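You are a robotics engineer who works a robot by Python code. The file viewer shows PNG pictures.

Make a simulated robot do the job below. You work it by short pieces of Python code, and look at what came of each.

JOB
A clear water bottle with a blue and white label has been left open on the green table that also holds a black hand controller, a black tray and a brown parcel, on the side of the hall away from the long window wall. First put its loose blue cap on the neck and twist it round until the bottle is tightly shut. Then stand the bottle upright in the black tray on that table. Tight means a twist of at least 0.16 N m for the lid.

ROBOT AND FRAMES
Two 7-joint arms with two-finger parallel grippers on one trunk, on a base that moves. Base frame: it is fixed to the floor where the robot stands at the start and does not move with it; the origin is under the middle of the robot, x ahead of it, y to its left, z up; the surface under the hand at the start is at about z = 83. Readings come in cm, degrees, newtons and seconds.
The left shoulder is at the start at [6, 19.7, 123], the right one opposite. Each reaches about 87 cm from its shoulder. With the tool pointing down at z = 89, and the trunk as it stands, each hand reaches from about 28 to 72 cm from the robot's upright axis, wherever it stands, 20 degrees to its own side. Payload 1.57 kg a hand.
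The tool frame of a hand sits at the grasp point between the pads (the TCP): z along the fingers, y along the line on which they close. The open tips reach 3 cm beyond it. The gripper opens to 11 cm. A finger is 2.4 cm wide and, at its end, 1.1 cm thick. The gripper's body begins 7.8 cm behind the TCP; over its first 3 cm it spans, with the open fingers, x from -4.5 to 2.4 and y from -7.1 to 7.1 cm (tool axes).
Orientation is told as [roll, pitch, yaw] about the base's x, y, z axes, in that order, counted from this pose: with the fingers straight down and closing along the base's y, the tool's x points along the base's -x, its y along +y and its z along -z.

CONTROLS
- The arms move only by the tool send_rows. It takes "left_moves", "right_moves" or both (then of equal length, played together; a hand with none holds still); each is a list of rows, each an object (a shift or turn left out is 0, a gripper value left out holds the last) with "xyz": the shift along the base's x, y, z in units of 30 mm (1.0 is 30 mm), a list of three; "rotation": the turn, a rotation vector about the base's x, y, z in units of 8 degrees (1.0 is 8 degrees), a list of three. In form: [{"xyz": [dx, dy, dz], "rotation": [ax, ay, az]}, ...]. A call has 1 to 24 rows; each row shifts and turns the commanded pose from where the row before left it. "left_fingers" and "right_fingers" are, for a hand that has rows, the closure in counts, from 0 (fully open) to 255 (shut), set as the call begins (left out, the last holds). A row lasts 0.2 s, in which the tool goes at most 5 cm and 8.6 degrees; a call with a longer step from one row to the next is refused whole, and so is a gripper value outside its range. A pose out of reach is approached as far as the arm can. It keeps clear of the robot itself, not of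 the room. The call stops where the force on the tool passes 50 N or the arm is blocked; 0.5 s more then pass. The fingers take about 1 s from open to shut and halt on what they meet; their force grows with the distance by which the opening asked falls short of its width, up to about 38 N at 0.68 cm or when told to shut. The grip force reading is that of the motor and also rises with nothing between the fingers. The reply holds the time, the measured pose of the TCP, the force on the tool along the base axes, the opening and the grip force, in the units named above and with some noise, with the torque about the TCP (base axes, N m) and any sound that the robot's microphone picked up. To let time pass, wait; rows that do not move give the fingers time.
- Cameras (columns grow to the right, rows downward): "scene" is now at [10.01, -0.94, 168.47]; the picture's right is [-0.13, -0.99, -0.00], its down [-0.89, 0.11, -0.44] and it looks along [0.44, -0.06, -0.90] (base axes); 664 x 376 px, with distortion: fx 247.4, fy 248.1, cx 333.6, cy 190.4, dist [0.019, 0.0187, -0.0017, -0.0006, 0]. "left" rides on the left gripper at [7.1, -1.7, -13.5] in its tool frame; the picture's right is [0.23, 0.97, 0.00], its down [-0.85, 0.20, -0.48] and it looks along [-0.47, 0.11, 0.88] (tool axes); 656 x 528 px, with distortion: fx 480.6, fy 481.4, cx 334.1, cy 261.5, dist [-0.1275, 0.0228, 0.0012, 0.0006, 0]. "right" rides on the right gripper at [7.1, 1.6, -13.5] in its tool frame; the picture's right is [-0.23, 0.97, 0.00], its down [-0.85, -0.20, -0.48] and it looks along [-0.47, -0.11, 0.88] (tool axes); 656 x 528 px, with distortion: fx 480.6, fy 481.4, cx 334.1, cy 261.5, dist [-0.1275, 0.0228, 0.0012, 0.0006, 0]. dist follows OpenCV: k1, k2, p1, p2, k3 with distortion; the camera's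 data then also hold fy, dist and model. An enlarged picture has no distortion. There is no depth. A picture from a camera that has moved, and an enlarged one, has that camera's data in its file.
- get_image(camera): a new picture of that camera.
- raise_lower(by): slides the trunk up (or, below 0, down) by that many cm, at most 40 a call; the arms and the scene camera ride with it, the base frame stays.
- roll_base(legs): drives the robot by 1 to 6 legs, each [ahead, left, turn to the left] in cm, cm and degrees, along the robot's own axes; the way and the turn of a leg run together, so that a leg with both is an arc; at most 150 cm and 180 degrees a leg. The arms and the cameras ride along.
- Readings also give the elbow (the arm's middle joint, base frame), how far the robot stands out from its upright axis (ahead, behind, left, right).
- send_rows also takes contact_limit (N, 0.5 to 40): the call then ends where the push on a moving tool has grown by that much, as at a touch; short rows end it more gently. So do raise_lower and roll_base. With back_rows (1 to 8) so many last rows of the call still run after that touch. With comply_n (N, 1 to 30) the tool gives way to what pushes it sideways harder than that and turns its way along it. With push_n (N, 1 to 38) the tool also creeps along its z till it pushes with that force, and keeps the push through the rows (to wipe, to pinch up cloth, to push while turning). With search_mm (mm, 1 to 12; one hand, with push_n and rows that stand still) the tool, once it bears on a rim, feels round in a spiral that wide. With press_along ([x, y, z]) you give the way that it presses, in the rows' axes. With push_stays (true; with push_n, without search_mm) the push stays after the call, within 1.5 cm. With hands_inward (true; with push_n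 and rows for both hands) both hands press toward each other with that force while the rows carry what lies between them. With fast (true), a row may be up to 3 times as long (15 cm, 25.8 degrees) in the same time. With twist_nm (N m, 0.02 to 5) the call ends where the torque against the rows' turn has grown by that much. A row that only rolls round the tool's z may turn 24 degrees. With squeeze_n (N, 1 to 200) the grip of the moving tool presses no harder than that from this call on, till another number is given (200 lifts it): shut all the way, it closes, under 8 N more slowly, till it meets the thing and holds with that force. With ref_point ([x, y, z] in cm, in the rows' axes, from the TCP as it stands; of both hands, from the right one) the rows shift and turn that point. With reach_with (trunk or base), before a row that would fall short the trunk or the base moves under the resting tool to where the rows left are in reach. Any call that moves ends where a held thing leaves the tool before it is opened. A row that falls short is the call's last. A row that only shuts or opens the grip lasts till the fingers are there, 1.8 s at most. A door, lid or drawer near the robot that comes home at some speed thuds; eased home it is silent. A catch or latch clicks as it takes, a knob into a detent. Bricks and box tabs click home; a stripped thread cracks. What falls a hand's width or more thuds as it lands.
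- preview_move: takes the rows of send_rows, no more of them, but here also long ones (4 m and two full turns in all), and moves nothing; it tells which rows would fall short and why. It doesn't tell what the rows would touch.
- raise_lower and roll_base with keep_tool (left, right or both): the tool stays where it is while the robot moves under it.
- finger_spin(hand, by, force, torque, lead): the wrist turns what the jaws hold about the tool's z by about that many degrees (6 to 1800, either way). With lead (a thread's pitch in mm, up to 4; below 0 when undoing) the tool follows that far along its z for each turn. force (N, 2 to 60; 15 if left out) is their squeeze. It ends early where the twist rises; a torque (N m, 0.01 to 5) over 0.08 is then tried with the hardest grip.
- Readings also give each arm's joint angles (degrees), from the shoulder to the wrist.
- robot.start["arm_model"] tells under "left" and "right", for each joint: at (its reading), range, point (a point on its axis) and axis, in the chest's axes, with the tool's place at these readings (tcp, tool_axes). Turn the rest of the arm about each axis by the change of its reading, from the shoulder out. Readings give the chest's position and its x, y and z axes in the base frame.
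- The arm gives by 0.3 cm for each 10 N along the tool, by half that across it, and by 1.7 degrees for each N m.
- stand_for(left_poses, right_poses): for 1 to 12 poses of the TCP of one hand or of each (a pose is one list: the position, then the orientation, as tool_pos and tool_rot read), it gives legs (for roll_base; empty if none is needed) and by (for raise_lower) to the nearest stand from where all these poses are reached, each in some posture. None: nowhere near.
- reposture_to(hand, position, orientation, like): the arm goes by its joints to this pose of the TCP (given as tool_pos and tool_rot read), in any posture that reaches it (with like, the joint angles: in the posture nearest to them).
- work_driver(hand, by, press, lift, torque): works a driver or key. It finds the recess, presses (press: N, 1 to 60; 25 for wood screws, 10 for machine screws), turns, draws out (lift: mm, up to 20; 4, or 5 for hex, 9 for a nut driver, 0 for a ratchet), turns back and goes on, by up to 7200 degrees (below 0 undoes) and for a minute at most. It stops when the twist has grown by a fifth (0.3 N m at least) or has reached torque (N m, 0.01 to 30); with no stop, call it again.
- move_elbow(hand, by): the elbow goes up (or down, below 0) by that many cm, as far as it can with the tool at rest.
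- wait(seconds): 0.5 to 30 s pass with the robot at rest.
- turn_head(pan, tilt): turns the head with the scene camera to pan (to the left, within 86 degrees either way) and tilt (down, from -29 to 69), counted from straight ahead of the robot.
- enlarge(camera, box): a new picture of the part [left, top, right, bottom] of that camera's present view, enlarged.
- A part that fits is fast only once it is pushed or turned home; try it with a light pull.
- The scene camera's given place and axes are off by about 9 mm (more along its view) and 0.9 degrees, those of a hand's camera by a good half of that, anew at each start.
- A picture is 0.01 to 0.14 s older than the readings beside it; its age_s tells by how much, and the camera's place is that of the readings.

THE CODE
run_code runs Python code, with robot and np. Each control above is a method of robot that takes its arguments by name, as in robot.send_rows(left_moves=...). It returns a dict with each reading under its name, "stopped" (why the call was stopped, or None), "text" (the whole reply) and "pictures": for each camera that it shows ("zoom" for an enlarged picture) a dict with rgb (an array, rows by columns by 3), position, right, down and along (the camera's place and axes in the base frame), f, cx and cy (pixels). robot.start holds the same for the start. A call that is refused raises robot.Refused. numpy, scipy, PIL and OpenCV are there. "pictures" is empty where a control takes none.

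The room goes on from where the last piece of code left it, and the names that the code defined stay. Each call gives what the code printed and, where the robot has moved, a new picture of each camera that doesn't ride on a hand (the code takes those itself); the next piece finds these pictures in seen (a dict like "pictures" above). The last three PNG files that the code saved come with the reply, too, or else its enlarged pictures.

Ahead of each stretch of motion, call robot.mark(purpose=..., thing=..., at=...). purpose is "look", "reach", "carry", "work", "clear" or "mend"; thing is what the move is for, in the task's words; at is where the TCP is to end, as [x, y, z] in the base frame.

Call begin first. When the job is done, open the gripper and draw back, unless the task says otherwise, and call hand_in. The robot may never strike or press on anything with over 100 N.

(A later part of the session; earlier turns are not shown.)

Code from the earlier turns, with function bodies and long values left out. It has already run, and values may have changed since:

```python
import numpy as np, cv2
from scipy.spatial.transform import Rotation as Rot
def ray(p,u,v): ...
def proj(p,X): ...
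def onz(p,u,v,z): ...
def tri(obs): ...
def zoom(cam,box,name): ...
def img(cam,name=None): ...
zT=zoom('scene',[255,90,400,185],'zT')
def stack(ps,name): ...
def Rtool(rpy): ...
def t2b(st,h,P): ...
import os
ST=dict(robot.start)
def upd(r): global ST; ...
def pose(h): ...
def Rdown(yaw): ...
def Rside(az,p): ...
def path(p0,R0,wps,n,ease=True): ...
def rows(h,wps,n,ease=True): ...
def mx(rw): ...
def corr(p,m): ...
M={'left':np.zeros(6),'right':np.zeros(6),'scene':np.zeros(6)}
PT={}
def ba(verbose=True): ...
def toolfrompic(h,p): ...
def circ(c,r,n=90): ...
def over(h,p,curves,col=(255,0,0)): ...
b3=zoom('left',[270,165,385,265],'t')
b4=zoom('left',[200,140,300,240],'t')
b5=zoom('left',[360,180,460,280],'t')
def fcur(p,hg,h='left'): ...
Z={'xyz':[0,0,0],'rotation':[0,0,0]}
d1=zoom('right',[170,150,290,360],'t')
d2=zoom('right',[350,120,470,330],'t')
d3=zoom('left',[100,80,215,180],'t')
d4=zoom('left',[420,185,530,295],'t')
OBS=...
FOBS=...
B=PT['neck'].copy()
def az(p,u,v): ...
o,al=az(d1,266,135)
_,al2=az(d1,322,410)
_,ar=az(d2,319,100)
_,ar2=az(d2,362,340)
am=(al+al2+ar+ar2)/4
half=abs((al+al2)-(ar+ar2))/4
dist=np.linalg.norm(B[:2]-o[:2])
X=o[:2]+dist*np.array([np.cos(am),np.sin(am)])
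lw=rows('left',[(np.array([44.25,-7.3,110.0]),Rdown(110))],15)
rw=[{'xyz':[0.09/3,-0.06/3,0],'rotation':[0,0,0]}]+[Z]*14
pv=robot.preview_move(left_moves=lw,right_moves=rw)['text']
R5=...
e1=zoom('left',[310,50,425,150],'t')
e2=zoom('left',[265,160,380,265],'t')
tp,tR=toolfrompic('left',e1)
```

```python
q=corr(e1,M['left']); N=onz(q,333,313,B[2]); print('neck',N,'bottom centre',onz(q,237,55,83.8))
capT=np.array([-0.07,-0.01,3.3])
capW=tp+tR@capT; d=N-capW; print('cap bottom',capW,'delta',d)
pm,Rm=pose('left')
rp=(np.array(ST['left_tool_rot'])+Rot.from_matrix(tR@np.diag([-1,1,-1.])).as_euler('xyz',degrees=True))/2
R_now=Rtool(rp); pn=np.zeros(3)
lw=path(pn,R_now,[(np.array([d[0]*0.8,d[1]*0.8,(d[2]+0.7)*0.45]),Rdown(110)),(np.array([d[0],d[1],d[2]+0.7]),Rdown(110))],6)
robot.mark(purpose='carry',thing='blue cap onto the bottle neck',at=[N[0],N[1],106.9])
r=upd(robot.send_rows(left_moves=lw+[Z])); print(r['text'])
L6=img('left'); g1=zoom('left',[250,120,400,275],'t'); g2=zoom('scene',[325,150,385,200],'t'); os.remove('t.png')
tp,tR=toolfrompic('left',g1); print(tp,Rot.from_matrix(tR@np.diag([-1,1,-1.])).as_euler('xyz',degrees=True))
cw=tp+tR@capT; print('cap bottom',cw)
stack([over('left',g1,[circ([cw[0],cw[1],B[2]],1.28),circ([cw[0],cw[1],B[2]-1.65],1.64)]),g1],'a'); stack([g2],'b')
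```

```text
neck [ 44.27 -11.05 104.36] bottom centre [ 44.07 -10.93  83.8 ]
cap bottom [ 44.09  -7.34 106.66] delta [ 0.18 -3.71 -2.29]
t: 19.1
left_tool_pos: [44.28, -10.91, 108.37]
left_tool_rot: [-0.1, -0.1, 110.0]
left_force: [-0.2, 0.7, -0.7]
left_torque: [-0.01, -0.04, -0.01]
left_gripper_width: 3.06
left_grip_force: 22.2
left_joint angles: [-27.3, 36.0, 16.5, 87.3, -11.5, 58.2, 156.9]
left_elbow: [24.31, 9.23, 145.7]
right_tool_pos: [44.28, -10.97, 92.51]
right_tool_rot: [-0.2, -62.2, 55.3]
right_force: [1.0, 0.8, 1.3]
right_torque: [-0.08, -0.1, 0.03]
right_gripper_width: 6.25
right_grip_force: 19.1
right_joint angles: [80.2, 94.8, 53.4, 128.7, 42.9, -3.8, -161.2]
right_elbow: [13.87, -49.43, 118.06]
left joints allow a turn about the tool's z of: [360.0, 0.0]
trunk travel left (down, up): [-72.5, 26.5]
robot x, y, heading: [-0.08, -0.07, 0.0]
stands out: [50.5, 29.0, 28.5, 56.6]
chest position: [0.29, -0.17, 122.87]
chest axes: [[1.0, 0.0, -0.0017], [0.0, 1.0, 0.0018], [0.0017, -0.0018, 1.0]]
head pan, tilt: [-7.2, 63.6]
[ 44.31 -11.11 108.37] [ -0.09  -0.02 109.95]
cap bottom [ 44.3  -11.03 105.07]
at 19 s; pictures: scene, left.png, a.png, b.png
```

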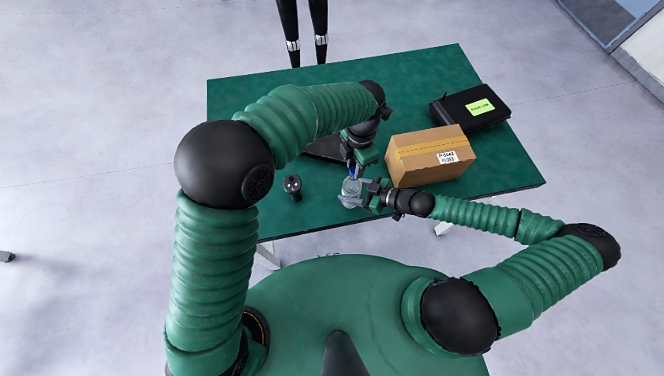

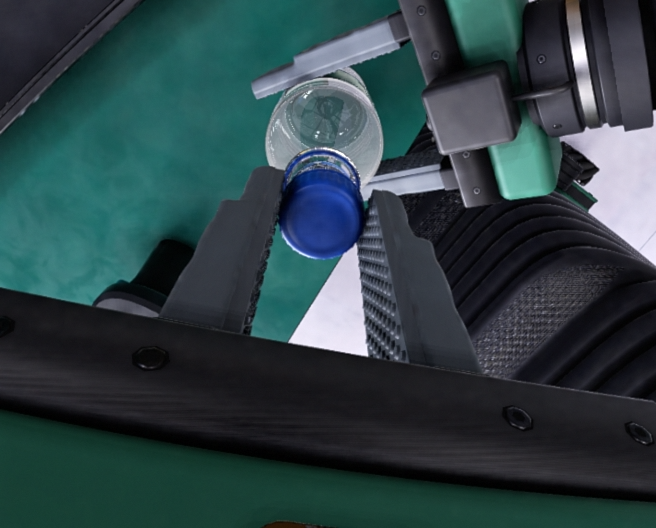

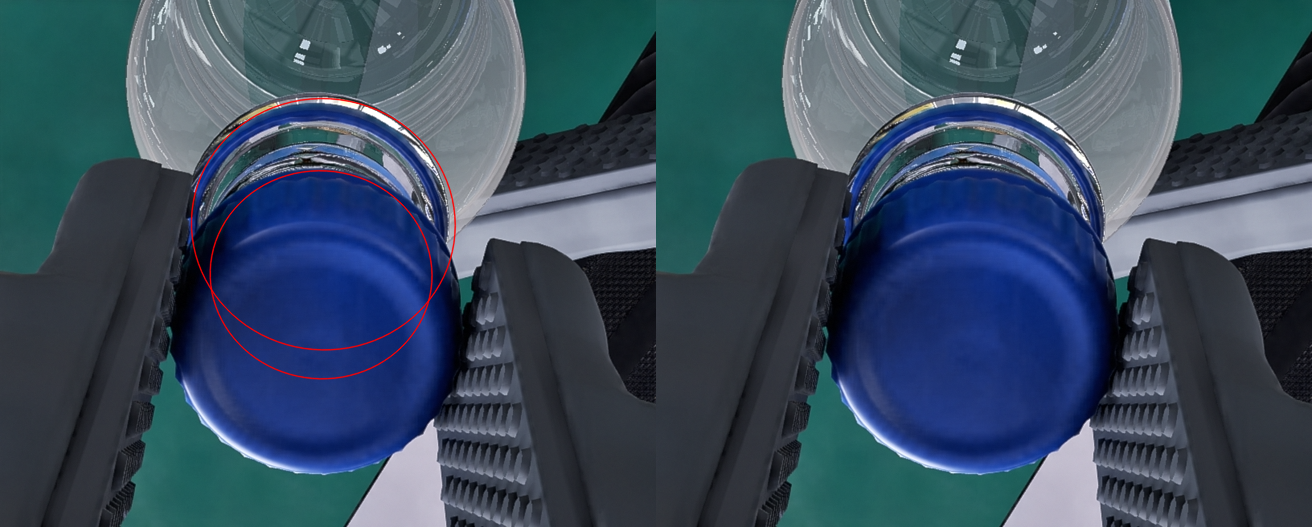

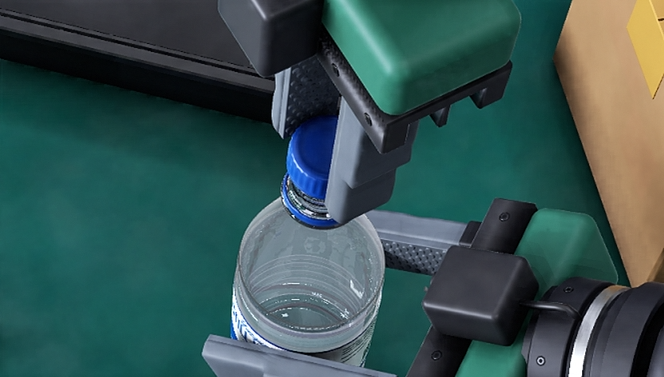

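```python
lw=[{'xyz':[0.05/3,-0.01/3,-0.4/3],'rotation':[0,0,0]}]+[{'xyz':[0,0,-0.2/3],'rotation':[0,0,0]}]*8
robot.mark(purpose='carry',thing='blue cap onto the bottle neck',at=[N[0],N[1],106.9])
r=upd(robot.send_rows(left_moves=lw,contact_limit=4)); print(r['text'])
L7=img('left'); g1=zoom('left',[250,120,400,275],'t'); g2=zoom('scene',[325,150,385,200],'t'); os.remove('t.png')
tp,tR=toolfrompic('left',g1); print(tp,Rot.from_matrix(tR@np.diag([-1,1,-1.])).as_euler('xyz',degrees=True))
stack([over('left',g1,[tp+circ([-0.07,-0.01,z],1.53)@tR.T for z in (2.1,3.3)]),g1],'a'); stack([g2],'b')
```

```text
t: 21.4
left_tool_pos: [44.31, -11.0, 106.81]
left_tool_rot: [0.1, -0.1, 109.9]
left_force: [-0.5, 1.0, 1.5]
left_torque: [-0.01, 0.05, 0.01]
left_gripper_width: 3.06
left_grip_force: 21.7
left_joint angles: [-27.4, 37.5, 16.1, 87.5, -11.5, 56.6, 156.7]
left_elbow: [24.93, 8.96, 145.4]
right_tool_pos: [44.29, -10.99, 92.51]
right_tool_rot: [-0.1, -62.2, 55.3]
right_force: [1.1, 0.2, 1.9]
right_torque: [-0.04, -0.05, -0.01]
right_gripper_width: 6.25
right_grip_force: 20.0
right_joint angles: [80.1, 94.8, 53.4, 128.6, 43.0, -3.6, -161.2]
right_elbow: [14.1, -49.52, 118.35]
left joints allow a turn about the tool's z of: [360.0, 0.0]
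trunk travel left (down, up): [-72.5, 26.5]
robot x, y, heading: [-0.08, -0.07, 0.0]
stands out: [50.7, 29.0, 28.5, 56.6]
chest position: [0.2, -0.39, 122.83]
chest axes: [[1.0, 0.0, -0.0015], [0.0, 1.0, 0.0019], [0.0015, -0.0019, 1.0]]
head pan, tilt: [-7.2, 63.6]
stopped in row 9 (left hand): the force on the tool changed by as much as was asked; the commanded pose now lies on the row's line, as far along as the tool got
[ 44.23 -11.04 106.96] [  0.21  -0.07 109.99]
at 21 s; pictures: scene, left.png, a.png, b.png
```

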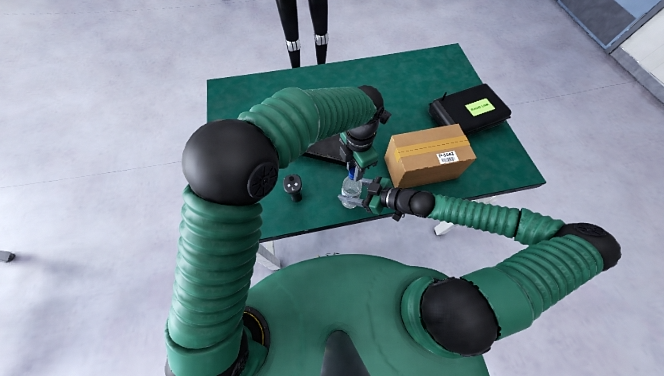

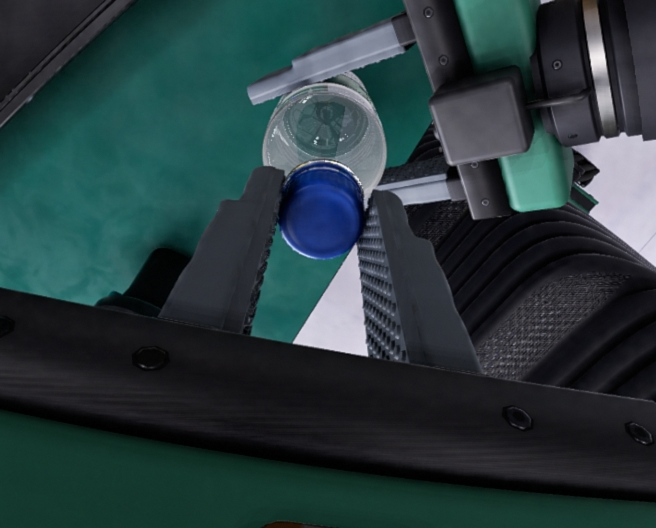

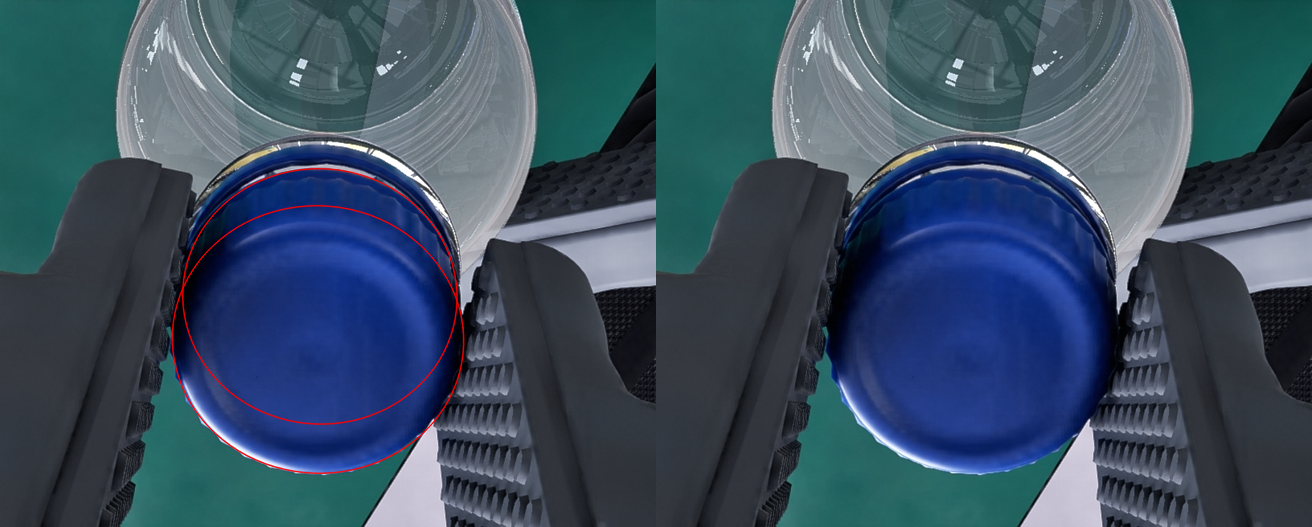

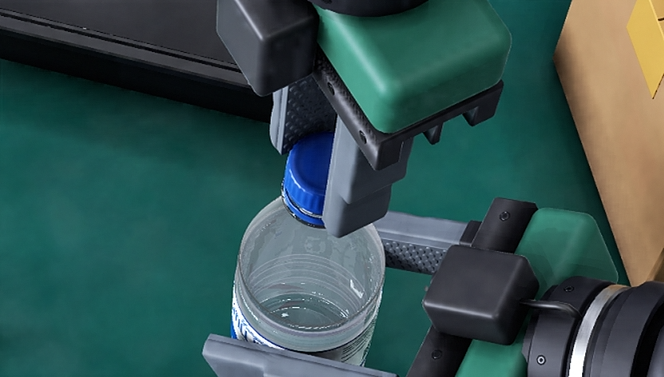

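```python
steps=[8,14]+[18]*10+[15,12,10]+[8]*9
print(sum(steps),len(steps))
lw=[{'xyz':[0,0,0],'rotation':[0,0,-a/8]} for a in steps]
pv=robot.preview_move(left_moves=lw)['text']; print(pv)
if 'every row' in pv:
    robot.mark(purpose='work',thing='twist the blue cap tight',at=[44.28,-11.0,106.55])
    r=upd(robot.send_rows(left_moves=lw,push_n=4,twist_nm=0.22)); print(r['text'])
    L8=img('left'); g1=zoom('left',[250,120,400,275],'t'); g2=zoom('scene',[325,150,385,200],'b'); R8=img('right','t'); os.remove('t.png')
    stack([g1,{'rgb':R8['rgb'][:527]}],'a')
```

```text
311 24
every row is in reach
t: 25.8
left_tool_pos: [44.55, -11.06, 106.61]
left_tool_rot: [-0.2, 0.0, -152.5]
left_force: [-0.5, 1.3, 1.8]
left_torque: [-0.06, 0.0, -0.23]
left_gripper_width: 3.06
left_grip_force: 21.7
left_joint angles: [-0.4, 54.0, 62.1, 87.5, -49.9, 69.4, -81.4]
left_elbow: [32.08, 16.61, 139.96]
right_tool_pos: [44.28, -10.93, 92.41]
right_tool_rot: [0.5, -62.2, 54.8]
right_force: [0.9, -1.7, 2.5]
right_torque: [-0.03, 0.0, 0.22]
right_gripper_width: 6.25
right_grip_force: 19.3
right_joint angles: [79.9, 94.4, 53.2, 128.5, 43.2, -3.0, -161.0]
right_elbow: [14.26, -49.72, 118.46]
left joints allow a turn about the tool's z of: [100.0, -220.0]
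trunk travel left (down, up): [-72.5, 26.5]
robot x, y, heading: [-0.08, -0.07, 0.0]
stands out: [52.4, 29.0, 26.5, 56.6]
chest position: [0.23, -0.39, 122.83]
chest axes: [[1.0, 0.0, -0.0017], [0.0, 1.0, 0.0019], [0.0017, -0.0019, 1.0]]
head pan, tilt: [-7.2, 63.6]
stopped in row 19 (left hand): the torque grew by the amount asked; the commanded pose is now the measured one
at 26 s; pictures: scene, left.png, b.png, a.png
```

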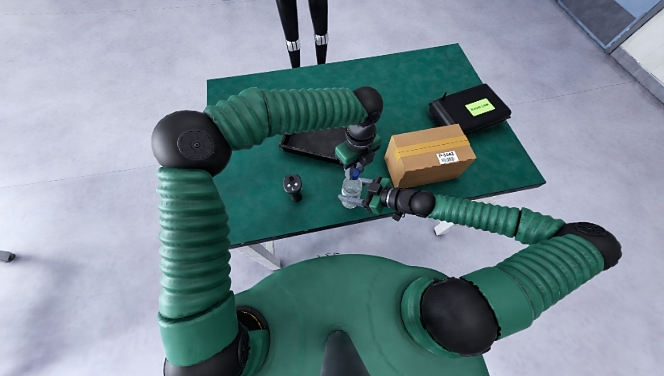

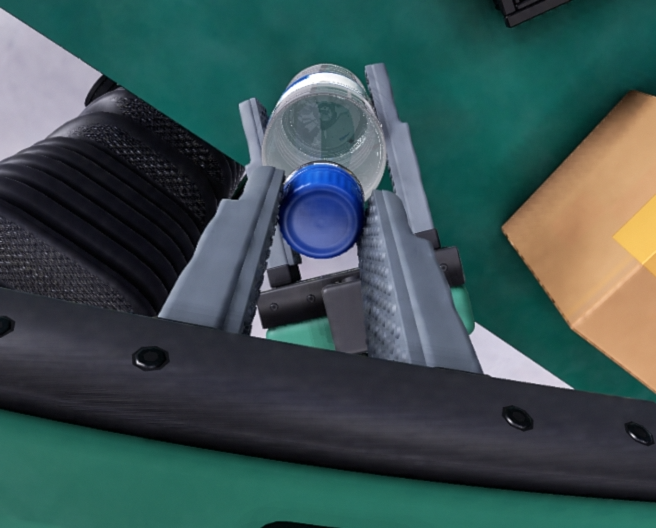

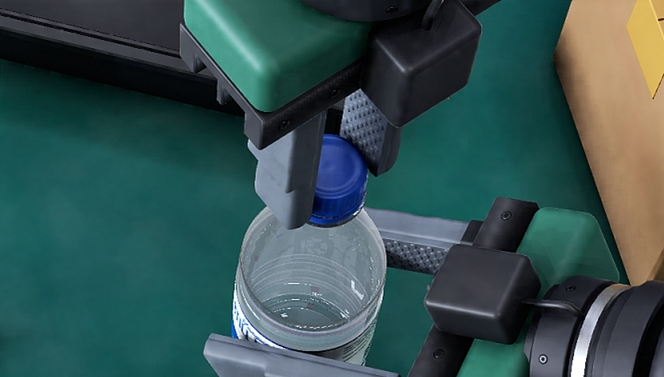

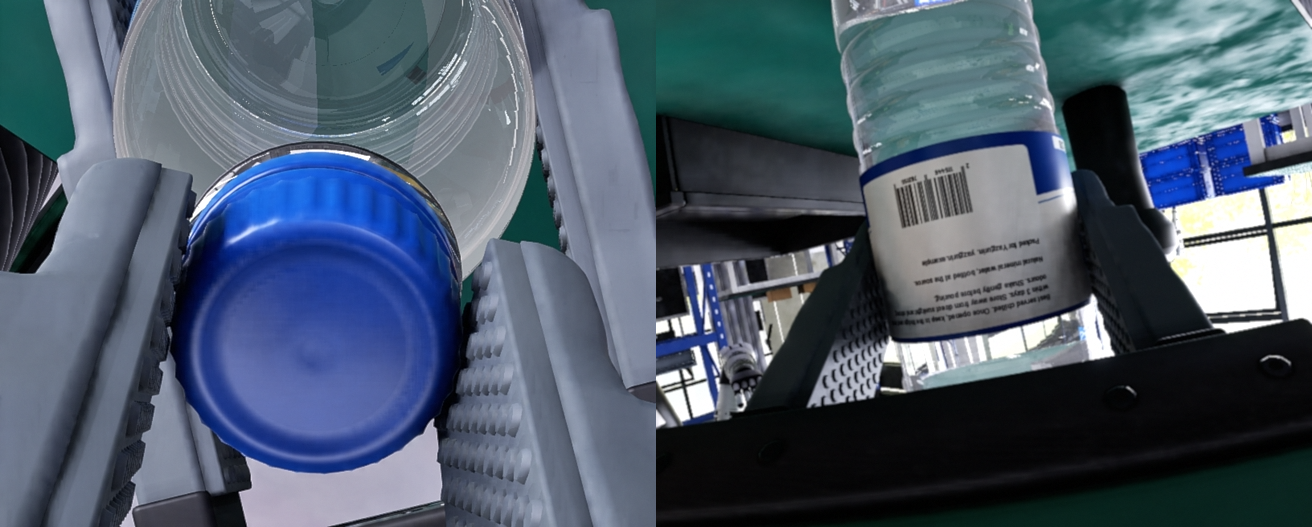

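```python
def bgrot(pa,pb):
    ga=cv2.cvtColor(pa['rgb'],cv2.COLOR_RGB2GRAY); gb=cv2.cvtColor(pb['rgb'],cv2.COLOR_RGB2GRAY)
    m=np.zeros_like(ga); m[130:300,540:650]=255; m[260:340,5:110]=255
    pts=cv2.goodFeaturesToTrack(ga,150,0.02,5,mask=m)
    p2,ok,_=cv2.calcOpticalFlowPyrLK(ga,gb,pts,None,winSize=(15,15))
    A=np.array([ray(pa,*x[0])[1] for x in pts[ok[:,0]==1]]); Bv=np.array([ray(pa,*x[0])[1] for x in p2[ok[:,0]==1]])
    for _ in range(3):
        R_,_r=Rot.align_vectors(A,Bv); e=np.linalg.norm(R_.apply(Bv)-A,axis=1); k=e<max(2*np.median(e),1e-4); A,Bv=A[k],Bv[k]
    return np.degrees(R_.as_rotvec()),len(A)
print('right hand turned (base axes, deg):',bgrot(R5,R8))
R9=img('right','t'); os.remove('t.png'); print(bgrot(R5,R9))
```

```text
right hand turned (base axes, deg): (array([0.3 , 0.17, 0.02]), 63)
(array([0.29, 0.16, 0.02]), 77)
at 26 s; pictures: none, as the robot has not moved
```

```python
robot.mark(purpose='work',thing='twist the blue cap tight',at=[44.5,-11.05,106.6])
r=upd(robot.send_rows(left_moves=[{'xyz':[0,0,0],'rotation':[0,0,-1/8]}]*2+[Z,Z])); print(r['text'])
g3=zoom('left',[250,120,400,275],'t'); R9=img('right','t'); os.remove('t.png'); print(bgrot(R5,R9))
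stack([g1,g3],'a')
```

```text
t: 26.6
left_tool_pos: [44.57, -11.03, 106.61]
left_tool_rot: [-0.1, 0.0, -153.4]
left_force: [-0.3, 0.6, 1.2]
left_mean force: [-0.59, -0.45, 0.85]
left_torque: [0.01, 0.0, 0.15]
left_gripper_width: 3.06
left_grip_force: 21.7
left_joint angles: [-0.3, 54.1, 62.3, 87.6, -50.0, 69.4, -82.4]
left_elbow: [32.19, 16.59, 139.74]
right_tool_pos: [44.3, -10.91, 92.41]
right_tool_rot: [0.4, -62.3, 54.2]
right_force: [0.2, 0.0, 1.6]
right_mean force: [0.57, -0.11, 1.65]
right_torque: [0.02, 0.01, -0.13]
right_gripper_width: 6.25
right_grip_force: 19.1
right_joint angles: [80.7, 95.4, 53.6, 128.9, 42.8, -4.4, -161.1]
right_elbow: [13.94, -49.84, 117.94]
left joints allow a turn about the tool's z of: [100.0, -220.0]
trunk travel left (down, up): [-72.5, 26.5]
robot x, y, heading: [-0.08, -0.07, 0.0]
stands out: [52.5, 29.0, 26.5, 56.5]
chest position: [0.24, -0.37, 122.83]
chest axes: [[1.0, 0.0, -0.0018], [0.0, 1.0, 0.0017], [0.0018, -0.0017, 1.0]]
head pan, tilt: [-7.2, 63.6]
(array([ 0.23,  0.15, -0.6 ]), 80)
at 27 s; pictures: scene, a.png
```

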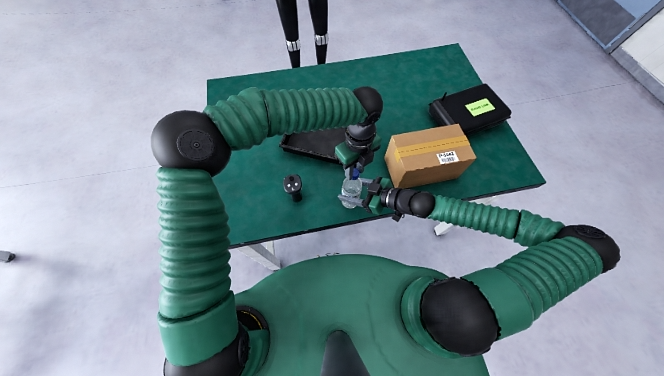

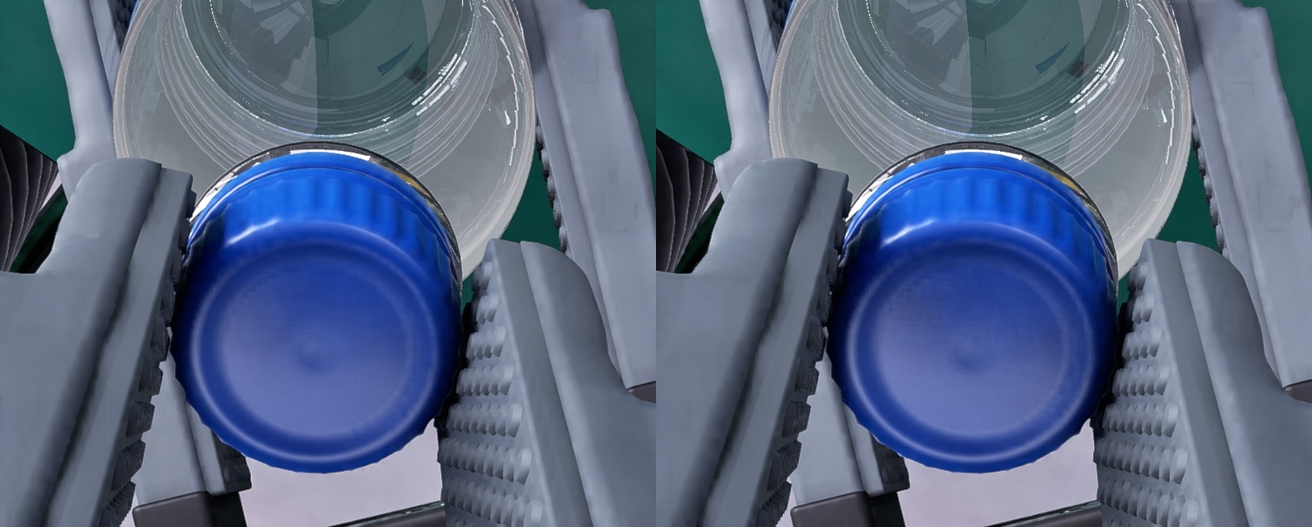

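```python
r=upd(robot.send_rows(left_moves=[{'xyz':[0,0,0],'rotation':[0,0,-0.75/8]}]*2+[Z,Z])); print(r['text'])
g4=zoom('left',[250,120,400,275],'t'); R9=img('right','t'); os.remove('t.png'); print(bgrot(R5,R9))
stack([g3,g4],'a')
```

```text
t: 27.5
left_tool_pos: [44.58, -11.01, 106.61]
left_tool_rot: [-0.2, -0.1, -154.5]
left_force: [0.2, -1.1, 1.3]
left_mean force: [-0.28, -0.37, 0.62]
left_torque: [-0.02, 0.0, 0.28]
left_gripper_width: 3.06
left_grip_force: 21.8
left_joint angles: [-0.2, 54.2, 62.4, 87.5, -50.1, 69.5, -83.5]
left_elbow: [31.81, 16.43, 139.95]
right_tool_pos: [44.31, -10.9, 92.41]
right_tool_rot: [0.3, -62.3, 54.0]
right_force: [-0.7, 1.3, 1.0]
right_mean force: [0.78, 2.01, 1.54]
right_torque: [-0.06, 0.01, -0.29]
right_gripper_width: 6.25
right_grip_force: 19.1
right_joint angles: [81.0, 95.8, 53.7, 129.0, 42.7, -4.8, -161.2]
right_elbow: [13.49, -49.73, 117.75]
left joints allow a turn about the tool's z of: [100.0, -220.0]
trunk travel left (down, up): [-72.5, 26.5]
robot x, y, heading: [-0.08, -0.07, 0.0]
stands out: [52.7, 29.0, 26.5, 56.5]
chest position: [0.23, -0.34, 122.83]
chest axes: [[1.0, 0.0, -0.0017], [0.0, 1.0, 0.0015], [0.0017, -0.0015, 1.0]]
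head pan, tilt: [-7.2, 63.6]
(array([ 0.22,  0.17, -0.85]), 92)
at 28 s; pictures: scene, a.png
```

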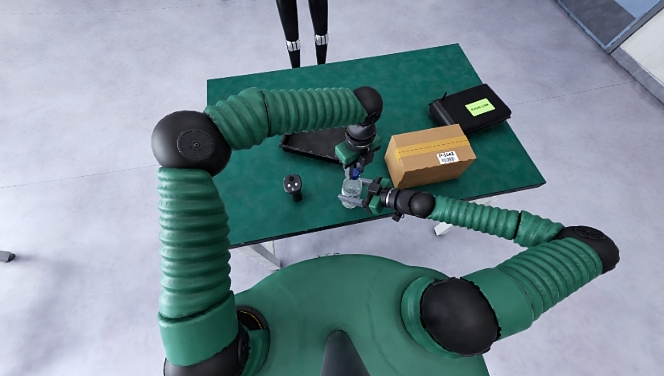

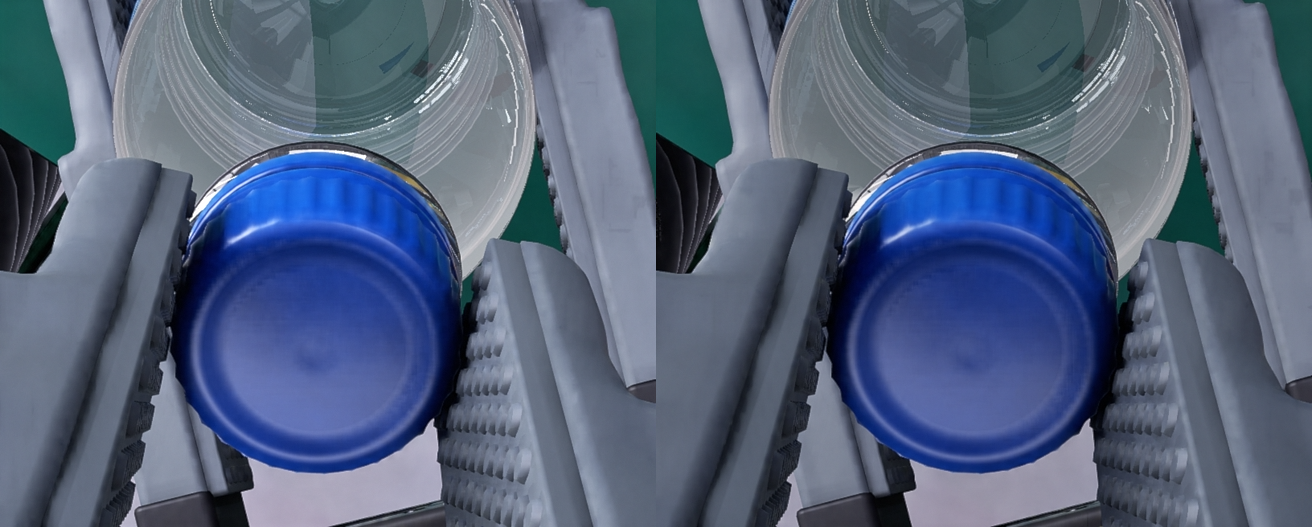

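```python
p0,Rl=pose('left')
tgt=np.array([42,13,121.])
lw=[Z,Z]+rows('left',[(p0+[0,0.2,5.5],Rl),(tgt,Rdown(-125))],11)
pv=robot.preview_move(left_moves=lw)['text']; print(pv,mx(lw))
if 'every row' in pv:
    robot.mark(purpose='clear',thing='blue cap',at=tgt.tolist())
    r=upd(robot.send_rows(left_moves=lw,left_fingers=90)); print(r['text'])
    h1=zoom('scene',[325,150,385,200],'b'); h2=zoom('scene',[255,90,400,185],'a')
    q=corr(zT,M['scene']); TC=np.array([onz(q,u,v,87.4) for u,v in ((458,297),(139,222),(215,57),(506,120))]); print(TC,TC.mean(0))
```

```text
every row is in reach (np.float64(4.643355246763045), np.float64(3.8145402055487434))
t: 31.2
left_tool_pos: [42.02, 13.05, 120.9]
left_tool_rot: [0.3, 0.2, -126.0]
left_force: [-0.6, -1.0, 1.5]
left_torque: [-0.02, -0.02, -0.01]
left_gripper_width: 7.05
left_grip_force: 0.2
left_joint angles: [60.1, 25.7, 88.2, 107.0, -27.1, 73.6, -90.1]
left_elbow: [15.66, 29.85, 151.08]
right_tool_pos: [44.28, -10.89, 92.4]
right_tool_rot: [0.1, -62.3, 54.6]
right_force: [-0.3, -0.3, 1.8]
right_torque: [-0.07, -0.06, 0.02]
right_gripper_width: 6.25
right_grip_force: 19.7
right_joint angles: [80.5, 95.1, 53.4, 128.6, 42.9, -3.8, -161.2]
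right_elbow: [13.84, -49.63, 118.05]
left joints allow a turn about the tool's z of: [110.0, -280.0]
trunk travel left (down, up): [-72.5, 26.5]
robot x, y, heading: [-0.08, -0.07, 0.0]
stands out: [49.7, 29.0, 36.8, 56.5]
chest position: [0.1, -0.11, 122.89]
chest axes: [[1.0, 0.0001, -0.0015], [-0.0001, 1.0, 0.0009], [0.0015, -0.0009, 1.0]]
head pan, tilt: [-7.2, 63.6]
[[ 56.57 -16.04  87.4 ]
 [ 69.24  13.76  87.4 ]
 [ 89.73   4.82  87.4 ]
 [ 77.   -24.67  87.4 ]] [73.13 -5.53 87.4 ]
at 31 s; pictures: scene, b.png, a.png
```

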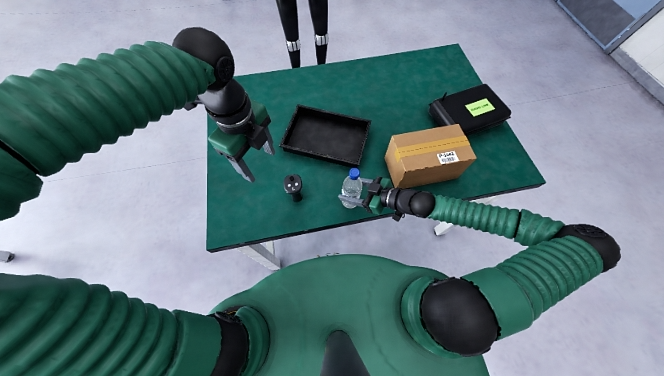

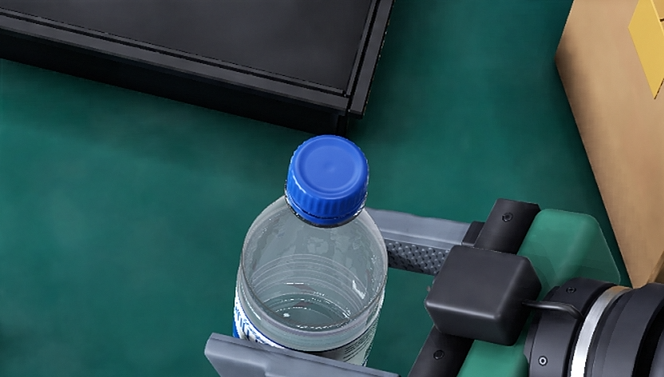

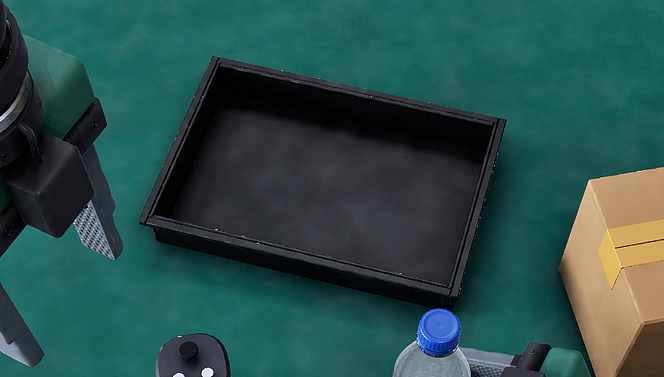

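```python
p0,Rr=pose('right')
def Rz(a): return Rot.from_euler('z',a,degrees=True).as_matrix()
wps=[(p0+[0.6,0.1,5],Rz(-1)@Rr),(np.array([50,-9.9,100.3]),Rz(-6)@Rr),(np.array([65.5,-7.2,100.5]),Rz(-20)@Rr),(np.array([71.3,-6.1,97.8]),Rz(-24)@Rr),(np.array([72,-6,93.9]),Rz(-25)@Rr)]
rw=rows('right',wps,20)
pv=robot.preview_move(right_moves=rw+[{'xyz':[0,0,-0.5],'rotation':[0,0,0]}])['text']; print(pv,mx(rw))
if 'every row' in pv:
    robot.mark(purpose='carry',thing='water bottle into the black tray',at=[72,-6,92.7])
    r=upd(robot.send_rows(right_moves=rw+[Z,Z])); print(r['text'])
    R10=img('right'); h2=zoom('scene',[275,90,420,185],'a')
```

```text
every row is in reach (np.float64(2.3327862987406673), np.float64(1.7977804627889755))
t: 36.6
left_tool_pos: [42.11, 13.01, 120.93]
left_tool_rot: [0.1, 0.3, -125.9]
left_force: [0.5, -0.2, -0.7]
left_mean force: [0.02, -0.02, 0.05]
left_torque: [-0.03, -0.01, -0.01]
left_gripper_width: 7.05
left_grip_force: 0.1
left_joint angles: [60.3, 25.9, 88.7, 106.8, -27.3, 74.1, -89.7]
left_elbow: [15.68, 29.8, 150.74]
right_tool_pos: [72.02, -6.1, 93.93]
right_tool_rot: [-0.1, -62.4, 29.8]
right_force: [1.0, 0.1, -3.7]
right_mean force: [-0.24, 0.09, -4.48]
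right_torque: [-0.03, -0.01, 0.02]
right_gripper_width: 6.25
right_grip_force: 19.4
right_joint angles: [42.1, 110.4, 81.8, 85.6, 30.9, -24.1, -135.5]
right_elbow: [29.63, -36.71, 111.47]
right joints allow a turn about the tool's z of: [40.0, -210.0]
trunk travel left (down, up): [-72.5, 26.5]
robot x, y, heading: [-0.08, -0.07, 0.0]
stands out: [77.0, 28.9, 37.0, 43.7]
chest position: [0.39, -0.04, 122.73]
chest axes: [[1.0, 0.0, -0.0032], [0.0, 1.0, 0.0003], [0.0032, -0.0003, 1.0]]
head pan, tilt: [-7.2, 63.6]
at 37 s; pictures: scene, right.png, a.png
```

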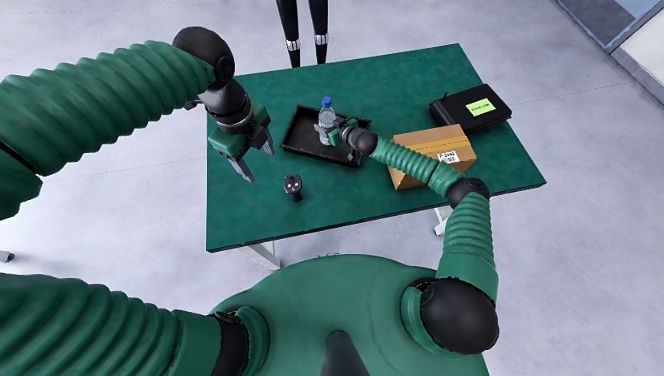

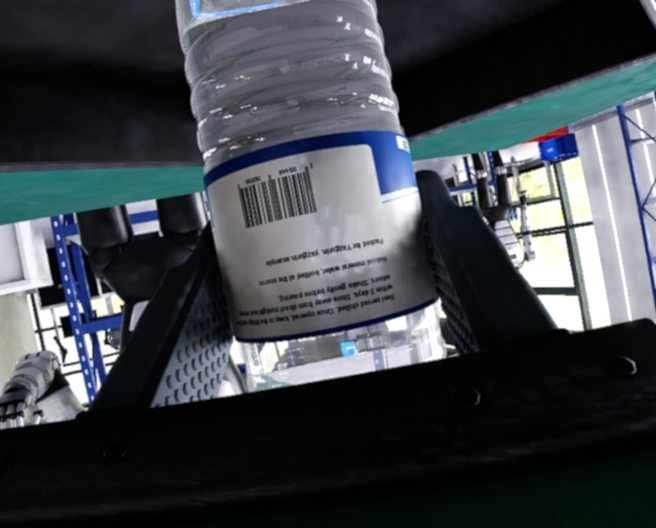

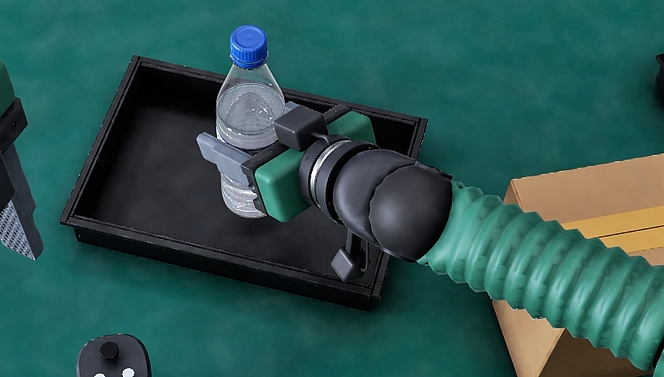

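```python
robot.mark(purpose='carry',thing='water bottle into the black tray',at=[72,-6,92.7])
rw=[{'xyz':[0,0,-0.35/3],'rotation':[0,0,0]}]*2+[{'xyz':[0,0,-0.2/3],'rotation':[0,0,0]}]*6
r=upd(robot.send_rows(right_moves=rw,contact_limit=4.5)); print(r['text'])
R11=img('right'); h2=zoom('scene',[290,90,380,165],'a')
```

```text
t: 38.5
left_tool_pos: [42.02, 13.04, 120.96]
left_tool_rot: [0.1, 0.3, -125.9]
left_force: [1.2, 0.6, 0.3]
left_torque: [0.0, 0.01, -0.05]
left_gripper_width: 7.05
left_grip_force: 0.2
left_joint angles: [60.1, 25.9, 88.6, 106.8, -27.3, 74.1, -89.7]
left_elbow: [16.14, 29.73, 150.82]
right_tool_pos: [72.08, -5.95, 92.88]
right_tool_rot: [-0.2, -62.4, 29.9]
right_force: [-0.3, 0.9, -1.3]
right_torque: [-0.08, 0.02, -0.02]
right_gripper_width: 6.25
right_grip_force: 19.5
right_joint angles: [41.6, 111.5, 81.3, 84.3, 29.4, -23.2, -135.0]
right_elbow: [29.65, -36.14, 110.92]
right joints allow a turn about the tool's z of: [40.0, -210.0]
trunk travel left (down, up): [-72.4, 26.6]
robot x, y, heading: [-0.08, -0.07, 0.0]
stands out: [76.9, 28.9, 37.0, 43.4]
chest position: [0.24, 0.03, 122.76]
chest axes: [[1.0, 0.0, -0.0023], [0.0, 1.0, 0.0002], [0.0023, -0.0002, 1.0]]
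head pan, tilt: [-7.2, 63.6]
stopped in row 7 (right hand): the force on the tool changed by as much as was asked; the commanded pose now lies on the row's line, as far along as the tool got
at 38 s; pictures: scene, right.png, a.png
```

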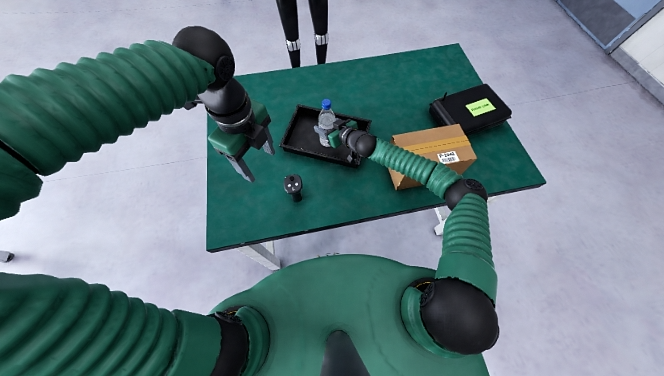

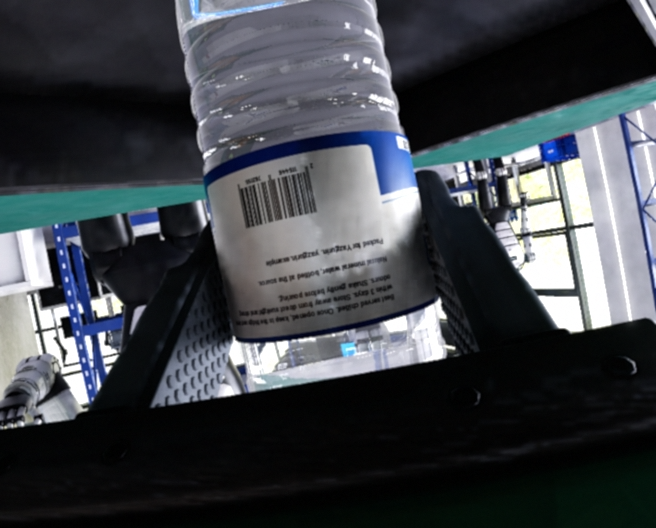

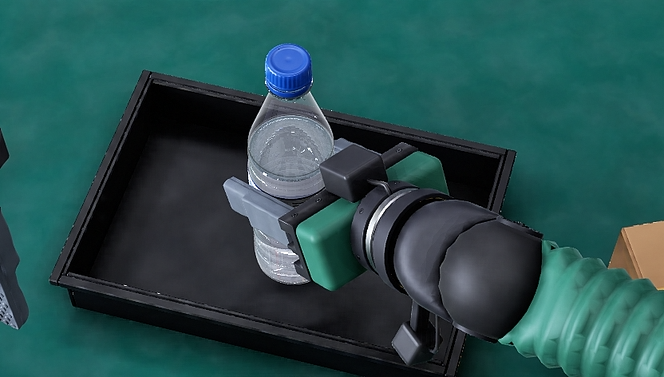

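```python
p0,Rr=pose('right')
tgt=p0-17*Rr[:,2]+[0,0,5]
rw=[Z,Z,Z]+rows('right',[(p0-7*Rr[:,2]+[0,0,0.5],Rr),(tgt,Rr)],9)
pv=robot.preview_move(right_moves=rw)['text']; print(pv,mx(rw),tgt)
if 'every row' in pv:
    robot.mark(purpose='clear',thing='water bottle',at=tgt.tolist())
    r=upd(robot.send_rows(right_moves=rw,right_fingers=0)); print(r['text'])
    R12=img('right'); h2=zoom('scene',[265,85,400,210],'a'); h3=zoom('scene',[300,90,355,125],'b')
```

```text
every row is in reach (np.float64(2.728949890652895), np.float64(0.0)) [ 58.99 -13.41 105.76]
t: 41.8
left_tool_pos: [42.04, 13.11, 121.01]
left_tool_rot: [0.1, 0.3, -125.9]
left_force: [0.2, 0.8, -0.1]
left_torque: [0.0, 0.01, -0.02]
left_gripper_width: 7.05
left_grip_force: 0.0
left_joint angles: [59.9, 26.1, 88.3, 106.8, -27.4, 74.0, -89.6]
left_elbow: [15.7, 29.5, 150.71]
right_tool_pos: [58.96, -13.63, 105.63]
right_tool_rot: [0.2, -62.2, 29.5]
right_force: [-0.4, 0.2, -0.4]
right_torque: [0.02, 0.0, 0.02]
right_gripper_width: 10.97
right_grip_force: 0.1
right_joint angles: [70.6, 96.4, 82.6, 125.2, 38.9, -35.1, -131.6]
right_elbow: [19.69, -47.62, 119.04]
right joints allow a turn about the tool's z of: [110.0, -200.0]
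trunk travel left (down, up): [-72.4, 26.6]
robot x, y, heading: [-0.08, -0.07, 0.0]
stands out: [65.0, 29.0, 37.0, 54.5]
chest position: [0.28, -0.18, 122.92]
chest axes: [[1.0, 0.0, -0.002], [0.0, 1.0, 0.0007], [0.002, -0.0007, 1.0]]
head pan, tilt: [-7.2, 63.6]
at 42 s; pictures: scene, right.png, a.png, b.png
```

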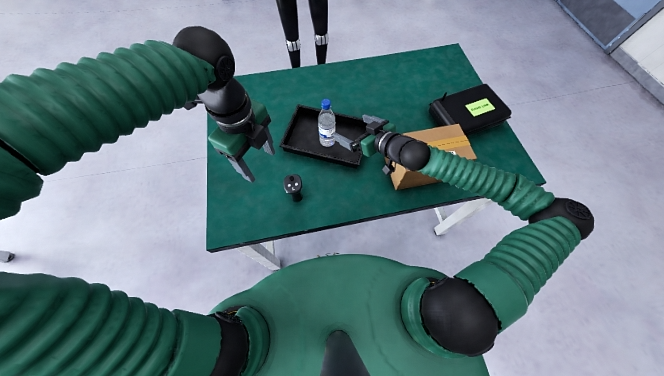

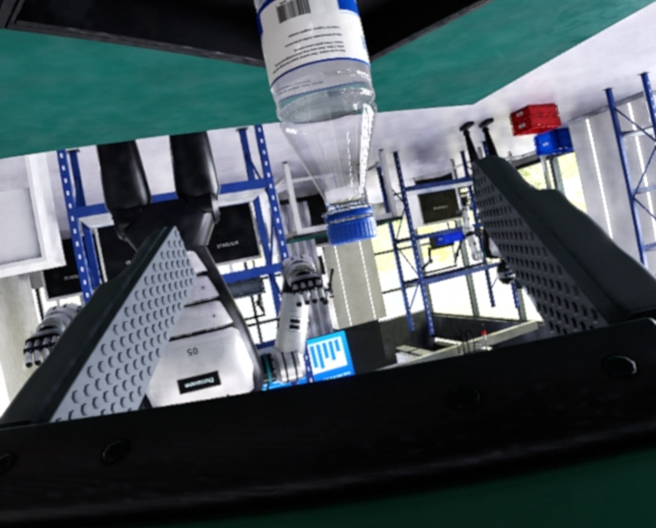

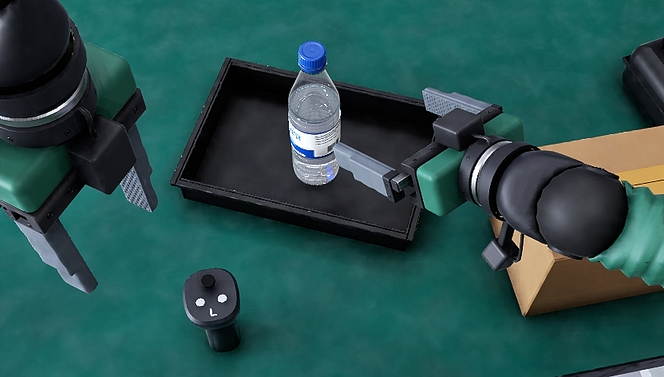

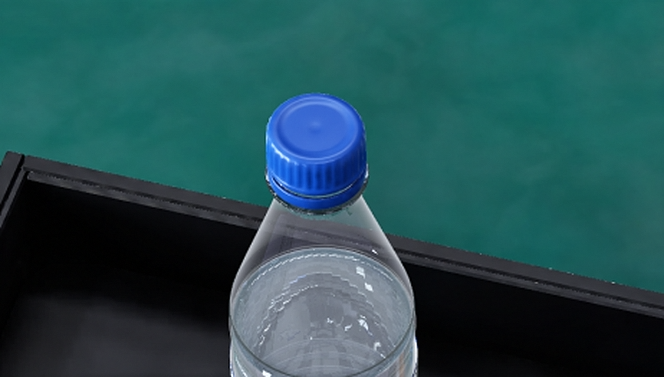

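```python
k1=zoom('right',[300,180,400,260],'a')
```

```text
at 42 s; pictures: a.png
```

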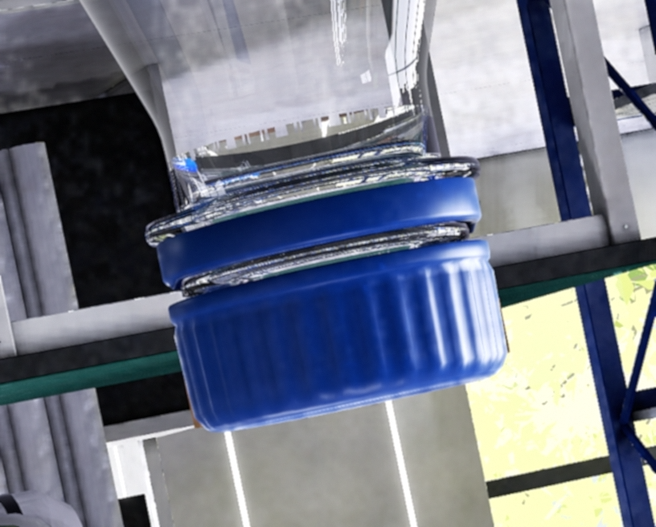

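Request:
hand_in()

```text
Handed in.
```

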